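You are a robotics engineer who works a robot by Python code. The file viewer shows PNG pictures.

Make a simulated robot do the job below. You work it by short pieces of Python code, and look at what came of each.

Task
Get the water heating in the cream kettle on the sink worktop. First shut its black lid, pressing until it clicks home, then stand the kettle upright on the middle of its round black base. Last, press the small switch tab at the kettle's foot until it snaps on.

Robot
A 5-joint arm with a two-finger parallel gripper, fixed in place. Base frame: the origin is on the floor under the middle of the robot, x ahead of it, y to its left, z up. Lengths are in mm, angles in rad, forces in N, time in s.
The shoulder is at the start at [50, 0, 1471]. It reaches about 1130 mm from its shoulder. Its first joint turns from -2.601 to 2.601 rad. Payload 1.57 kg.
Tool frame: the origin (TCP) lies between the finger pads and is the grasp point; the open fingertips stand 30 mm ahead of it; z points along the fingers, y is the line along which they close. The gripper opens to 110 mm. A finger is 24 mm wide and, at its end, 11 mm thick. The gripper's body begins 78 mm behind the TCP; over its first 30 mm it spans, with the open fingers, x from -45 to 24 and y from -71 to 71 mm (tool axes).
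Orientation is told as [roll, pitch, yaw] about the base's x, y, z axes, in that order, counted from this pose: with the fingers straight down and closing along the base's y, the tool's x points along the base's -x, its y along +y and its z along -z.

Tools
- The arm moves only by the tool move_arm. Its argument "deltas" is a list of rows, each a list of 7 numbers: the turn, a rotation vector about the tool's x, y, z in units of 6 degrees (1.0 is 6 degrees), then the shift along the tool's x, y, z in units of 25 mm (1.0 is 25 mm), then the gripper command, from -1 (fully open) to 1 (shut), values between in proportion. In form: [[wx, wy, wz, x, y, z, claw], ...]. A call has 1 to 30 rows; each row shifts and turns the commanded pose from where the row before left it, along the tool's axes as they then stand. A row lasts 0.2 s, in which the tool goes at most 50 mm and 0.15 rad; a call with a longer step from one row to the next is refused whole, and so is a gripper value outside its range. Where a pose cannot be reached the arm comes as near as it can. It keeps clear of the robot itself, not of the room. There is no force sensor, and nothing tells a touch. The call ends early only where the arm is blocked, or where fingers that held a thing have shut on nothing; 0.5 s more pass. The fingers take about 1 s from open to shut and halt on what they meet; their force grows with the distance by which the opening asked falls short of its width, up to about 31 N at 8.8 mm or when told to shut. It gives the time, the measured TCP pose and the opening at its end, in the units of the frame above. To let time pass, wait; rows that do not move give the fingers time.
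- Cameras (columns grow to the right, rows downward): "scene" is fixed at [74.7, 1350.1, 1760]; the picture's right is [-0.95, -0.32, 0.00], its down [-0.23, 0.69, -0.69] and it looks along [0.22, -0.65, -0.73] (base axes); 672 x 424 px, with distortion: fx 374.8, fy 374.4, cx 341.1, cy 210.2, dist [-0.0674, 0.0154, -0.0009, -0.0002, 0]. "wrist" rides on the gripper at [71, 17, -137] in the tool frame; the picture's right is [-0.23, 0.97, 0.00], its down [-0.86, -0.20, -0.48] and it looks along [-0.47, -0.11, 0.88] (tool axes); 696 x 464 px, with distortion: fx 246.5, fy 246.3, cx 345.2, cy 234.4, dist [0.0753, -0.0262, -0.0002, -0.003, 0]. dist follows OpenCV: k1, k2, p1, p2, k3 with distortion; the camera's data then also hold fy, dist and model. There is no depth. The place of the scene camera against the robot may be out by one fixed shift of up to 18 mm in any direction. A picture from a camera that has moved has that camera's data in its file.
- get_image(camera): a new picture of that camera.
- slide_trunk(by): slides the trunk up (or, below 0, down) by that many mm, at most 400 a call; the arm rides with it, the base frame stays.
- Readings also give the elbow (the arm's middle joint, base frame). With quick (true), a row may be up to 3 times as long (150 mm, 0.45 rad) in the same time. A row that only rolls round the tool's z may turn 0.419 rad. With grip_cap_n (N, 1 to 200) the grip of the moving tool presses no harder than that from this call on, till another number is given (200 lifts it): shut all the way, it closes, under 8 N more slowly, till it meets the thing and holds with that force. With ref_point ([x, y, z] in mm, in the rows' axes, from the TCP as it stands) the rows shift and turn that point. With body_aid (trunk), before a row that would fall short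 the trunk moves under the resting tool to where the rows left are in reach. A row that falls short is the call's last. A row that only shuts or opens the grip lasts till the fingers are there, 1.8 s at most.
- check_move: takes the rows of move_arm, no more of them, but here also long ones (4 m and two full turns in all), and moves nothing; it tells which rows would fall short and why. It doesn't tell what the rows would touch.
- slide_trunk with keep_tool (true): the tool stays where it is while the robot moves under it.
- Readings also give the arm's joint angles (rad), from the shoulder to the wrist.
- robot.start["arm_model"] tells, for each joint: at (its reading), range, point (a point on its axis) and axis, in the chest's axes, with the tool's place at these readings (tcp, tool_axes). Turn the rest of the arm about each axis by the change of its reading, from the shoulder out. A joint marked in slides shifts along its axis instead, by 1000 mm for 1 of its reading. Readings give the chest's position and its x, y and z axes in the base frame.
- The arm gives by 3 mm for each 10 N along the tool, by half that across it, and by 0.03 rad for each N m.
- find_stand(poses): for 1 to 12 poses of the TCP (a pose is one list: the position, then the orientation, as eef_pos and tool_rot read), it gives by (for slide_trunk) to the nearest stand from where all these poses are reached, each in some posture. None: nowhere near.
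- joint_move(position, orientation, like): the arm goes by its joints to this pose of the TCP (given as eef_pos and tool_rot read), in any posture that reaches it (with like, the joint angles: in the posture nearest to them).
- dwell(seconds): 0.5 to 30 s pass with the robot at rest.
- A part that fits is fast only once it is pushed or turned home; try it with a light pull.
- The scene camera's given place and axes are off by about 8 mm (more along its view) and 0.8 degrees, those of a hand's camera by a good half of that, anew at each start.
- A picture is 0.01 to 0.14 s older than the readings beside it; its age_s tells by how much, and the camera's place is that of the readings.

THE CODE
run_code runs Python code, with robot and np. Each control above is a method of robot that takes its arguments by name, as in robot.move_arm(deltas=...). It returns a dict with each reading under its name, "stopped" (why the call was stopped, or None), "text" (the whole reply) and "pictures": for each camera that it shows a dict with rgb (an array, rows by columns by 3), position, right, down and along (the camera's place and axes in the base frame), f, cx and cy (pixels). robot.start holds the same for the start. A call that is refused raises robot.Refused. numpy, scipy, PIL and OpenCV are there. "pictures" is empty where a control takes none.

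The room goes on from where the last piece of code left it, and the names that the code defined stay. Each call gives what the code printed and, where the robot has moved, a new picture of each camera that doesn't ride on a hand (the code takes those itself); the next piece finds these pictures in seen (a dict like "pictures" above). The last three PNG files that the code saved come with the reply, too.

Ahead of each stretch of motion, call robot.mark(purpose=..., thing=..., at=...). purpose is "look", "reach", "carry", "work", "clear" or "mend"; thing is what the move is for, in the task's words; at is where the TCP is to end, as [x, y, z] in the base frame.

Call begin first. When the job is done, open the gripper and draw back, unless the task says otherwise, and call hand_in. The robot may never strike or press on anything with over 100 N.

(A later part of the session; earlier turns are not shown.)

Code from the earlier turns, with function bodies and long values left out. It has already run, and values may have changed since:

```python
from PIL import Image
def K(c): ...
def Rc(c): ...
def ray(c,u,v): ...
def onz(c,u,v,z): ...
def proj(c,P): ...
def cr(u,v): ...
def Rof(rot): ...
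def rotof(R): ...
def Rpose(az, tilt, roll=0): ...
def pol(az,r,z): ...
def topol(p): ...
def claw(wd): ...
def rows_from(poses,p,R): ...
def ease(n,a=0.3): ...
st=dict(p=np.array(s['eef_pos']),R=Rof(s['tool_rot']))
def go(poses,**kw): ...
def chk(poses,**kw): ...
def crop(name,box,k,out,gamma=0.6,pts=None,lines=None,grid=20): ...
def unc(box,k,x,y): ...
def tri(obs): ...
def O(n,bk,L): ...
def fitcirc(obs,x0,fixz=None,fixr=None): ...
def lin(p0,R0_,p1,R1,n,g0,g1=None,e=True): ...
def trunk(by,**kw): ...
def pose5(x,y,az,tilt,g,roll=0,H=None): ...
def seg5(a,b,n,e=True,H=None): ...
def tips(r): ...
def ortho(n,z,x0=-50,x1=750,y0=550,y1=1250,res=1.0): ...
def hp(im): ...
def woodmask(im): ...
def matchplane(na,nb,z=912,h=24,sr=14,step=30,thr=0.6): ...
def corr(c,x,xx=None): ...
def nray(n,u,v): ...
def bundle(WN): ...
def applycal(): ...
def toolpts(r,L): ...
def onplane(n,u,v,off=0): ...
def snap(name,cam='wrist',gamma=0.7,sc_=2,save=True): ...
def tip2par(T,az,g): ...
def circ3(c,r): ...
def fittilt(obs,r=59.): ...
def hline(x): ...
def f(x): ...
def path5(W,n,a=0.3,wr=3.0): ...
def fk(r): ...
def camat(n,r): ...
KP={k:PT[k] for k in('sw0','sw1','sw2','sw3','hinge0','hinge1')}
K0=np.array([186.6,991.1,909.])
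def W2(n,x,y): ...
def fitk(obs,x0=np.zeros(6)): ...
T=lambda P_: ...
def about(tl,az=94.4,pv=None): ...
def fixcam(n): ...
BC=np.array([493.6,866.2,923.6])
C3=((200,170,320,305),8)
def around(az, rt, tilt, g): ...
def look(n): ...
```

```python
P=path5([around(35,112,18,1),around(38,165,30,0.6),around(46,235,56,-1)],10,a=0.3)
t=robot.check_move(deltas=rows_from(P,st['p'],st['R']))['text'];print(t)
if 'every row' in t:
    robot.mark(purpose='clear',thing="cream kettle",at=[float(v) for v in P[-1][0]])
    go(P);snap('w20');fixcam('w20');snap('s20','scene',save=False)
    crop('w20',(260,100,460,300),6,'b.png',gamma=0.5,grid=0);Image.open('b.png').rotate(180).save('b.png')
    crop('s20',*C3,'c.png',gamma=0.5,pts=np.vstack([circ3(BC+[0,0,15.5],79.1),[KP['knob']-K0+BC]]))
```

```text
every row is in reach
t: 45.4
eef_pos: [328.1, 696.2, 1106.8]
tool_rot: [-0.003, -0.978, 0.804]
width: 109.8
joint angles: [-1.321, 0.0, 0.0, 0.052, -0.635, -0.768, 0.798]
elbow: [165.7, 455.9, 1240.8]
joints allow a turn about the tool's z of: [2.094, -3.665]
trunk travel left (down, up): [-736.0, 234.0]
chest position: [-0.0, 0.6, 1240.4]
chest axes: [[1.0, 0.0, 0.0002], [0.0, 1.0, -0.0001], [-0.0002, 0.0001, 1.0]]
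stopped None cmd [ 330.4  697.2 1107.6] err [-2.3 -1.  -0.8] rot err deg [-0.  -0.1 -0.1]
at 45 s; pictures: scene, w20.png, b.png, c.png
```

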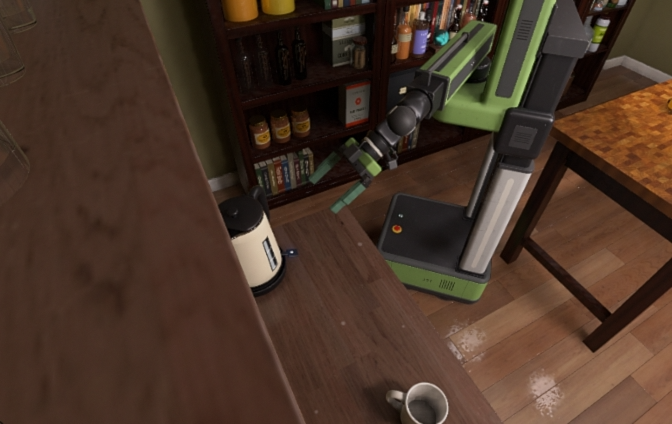

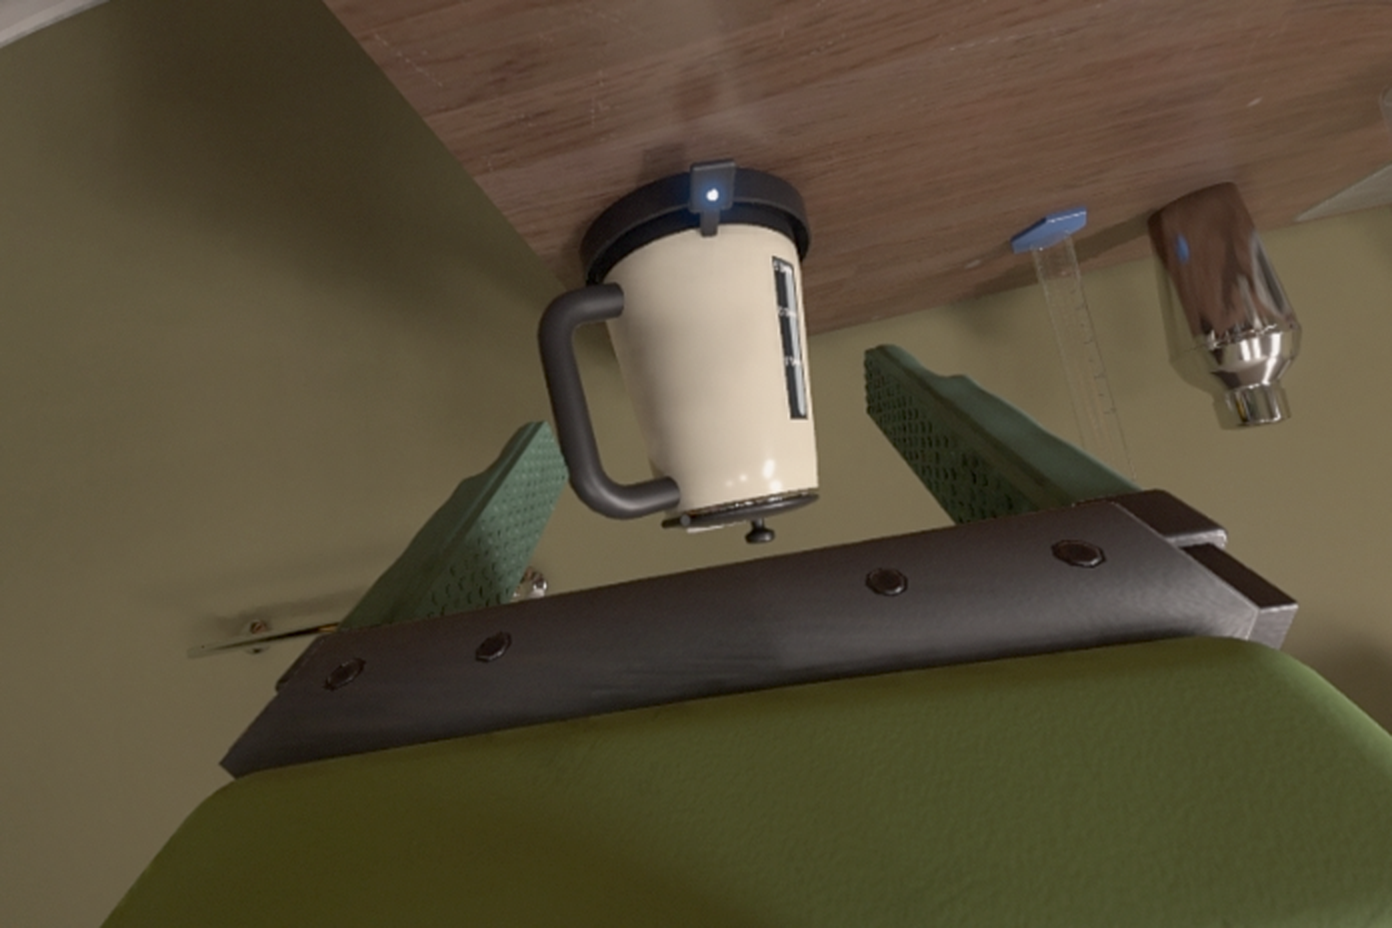

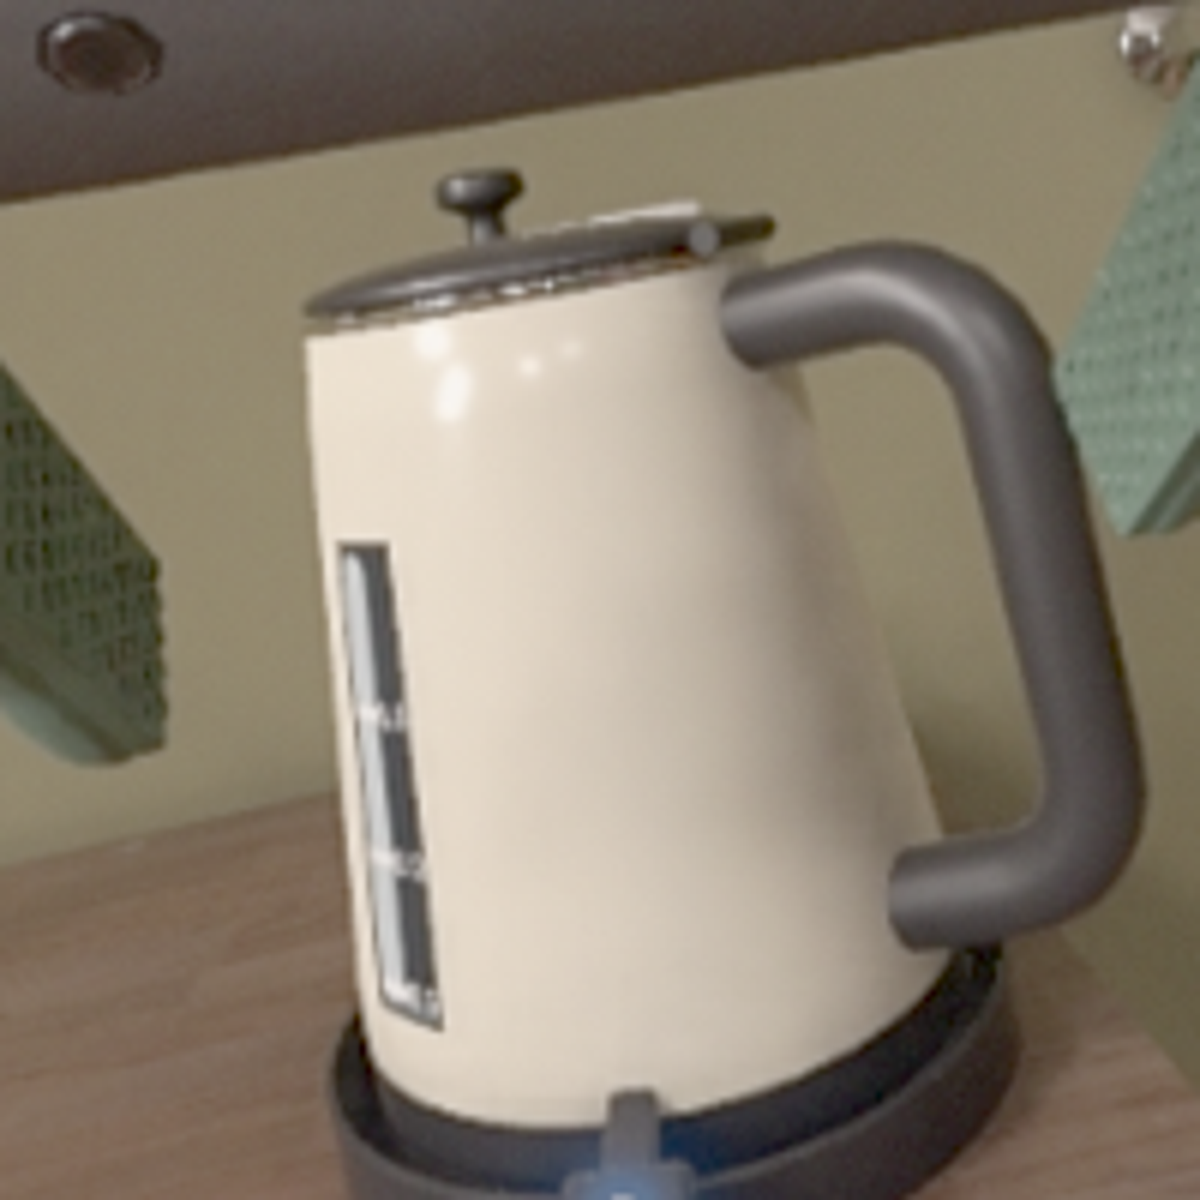

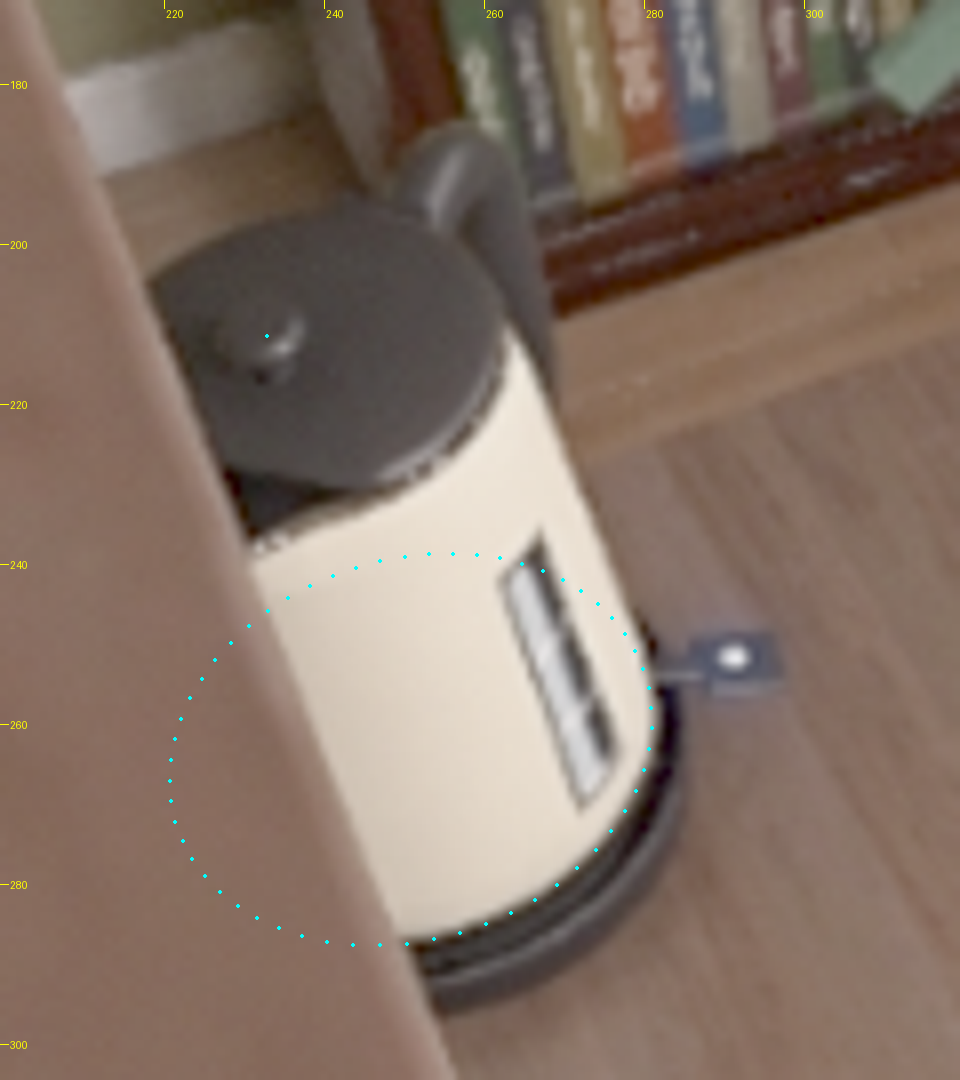

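Request:
hand_in()

```text
Handed in.
```

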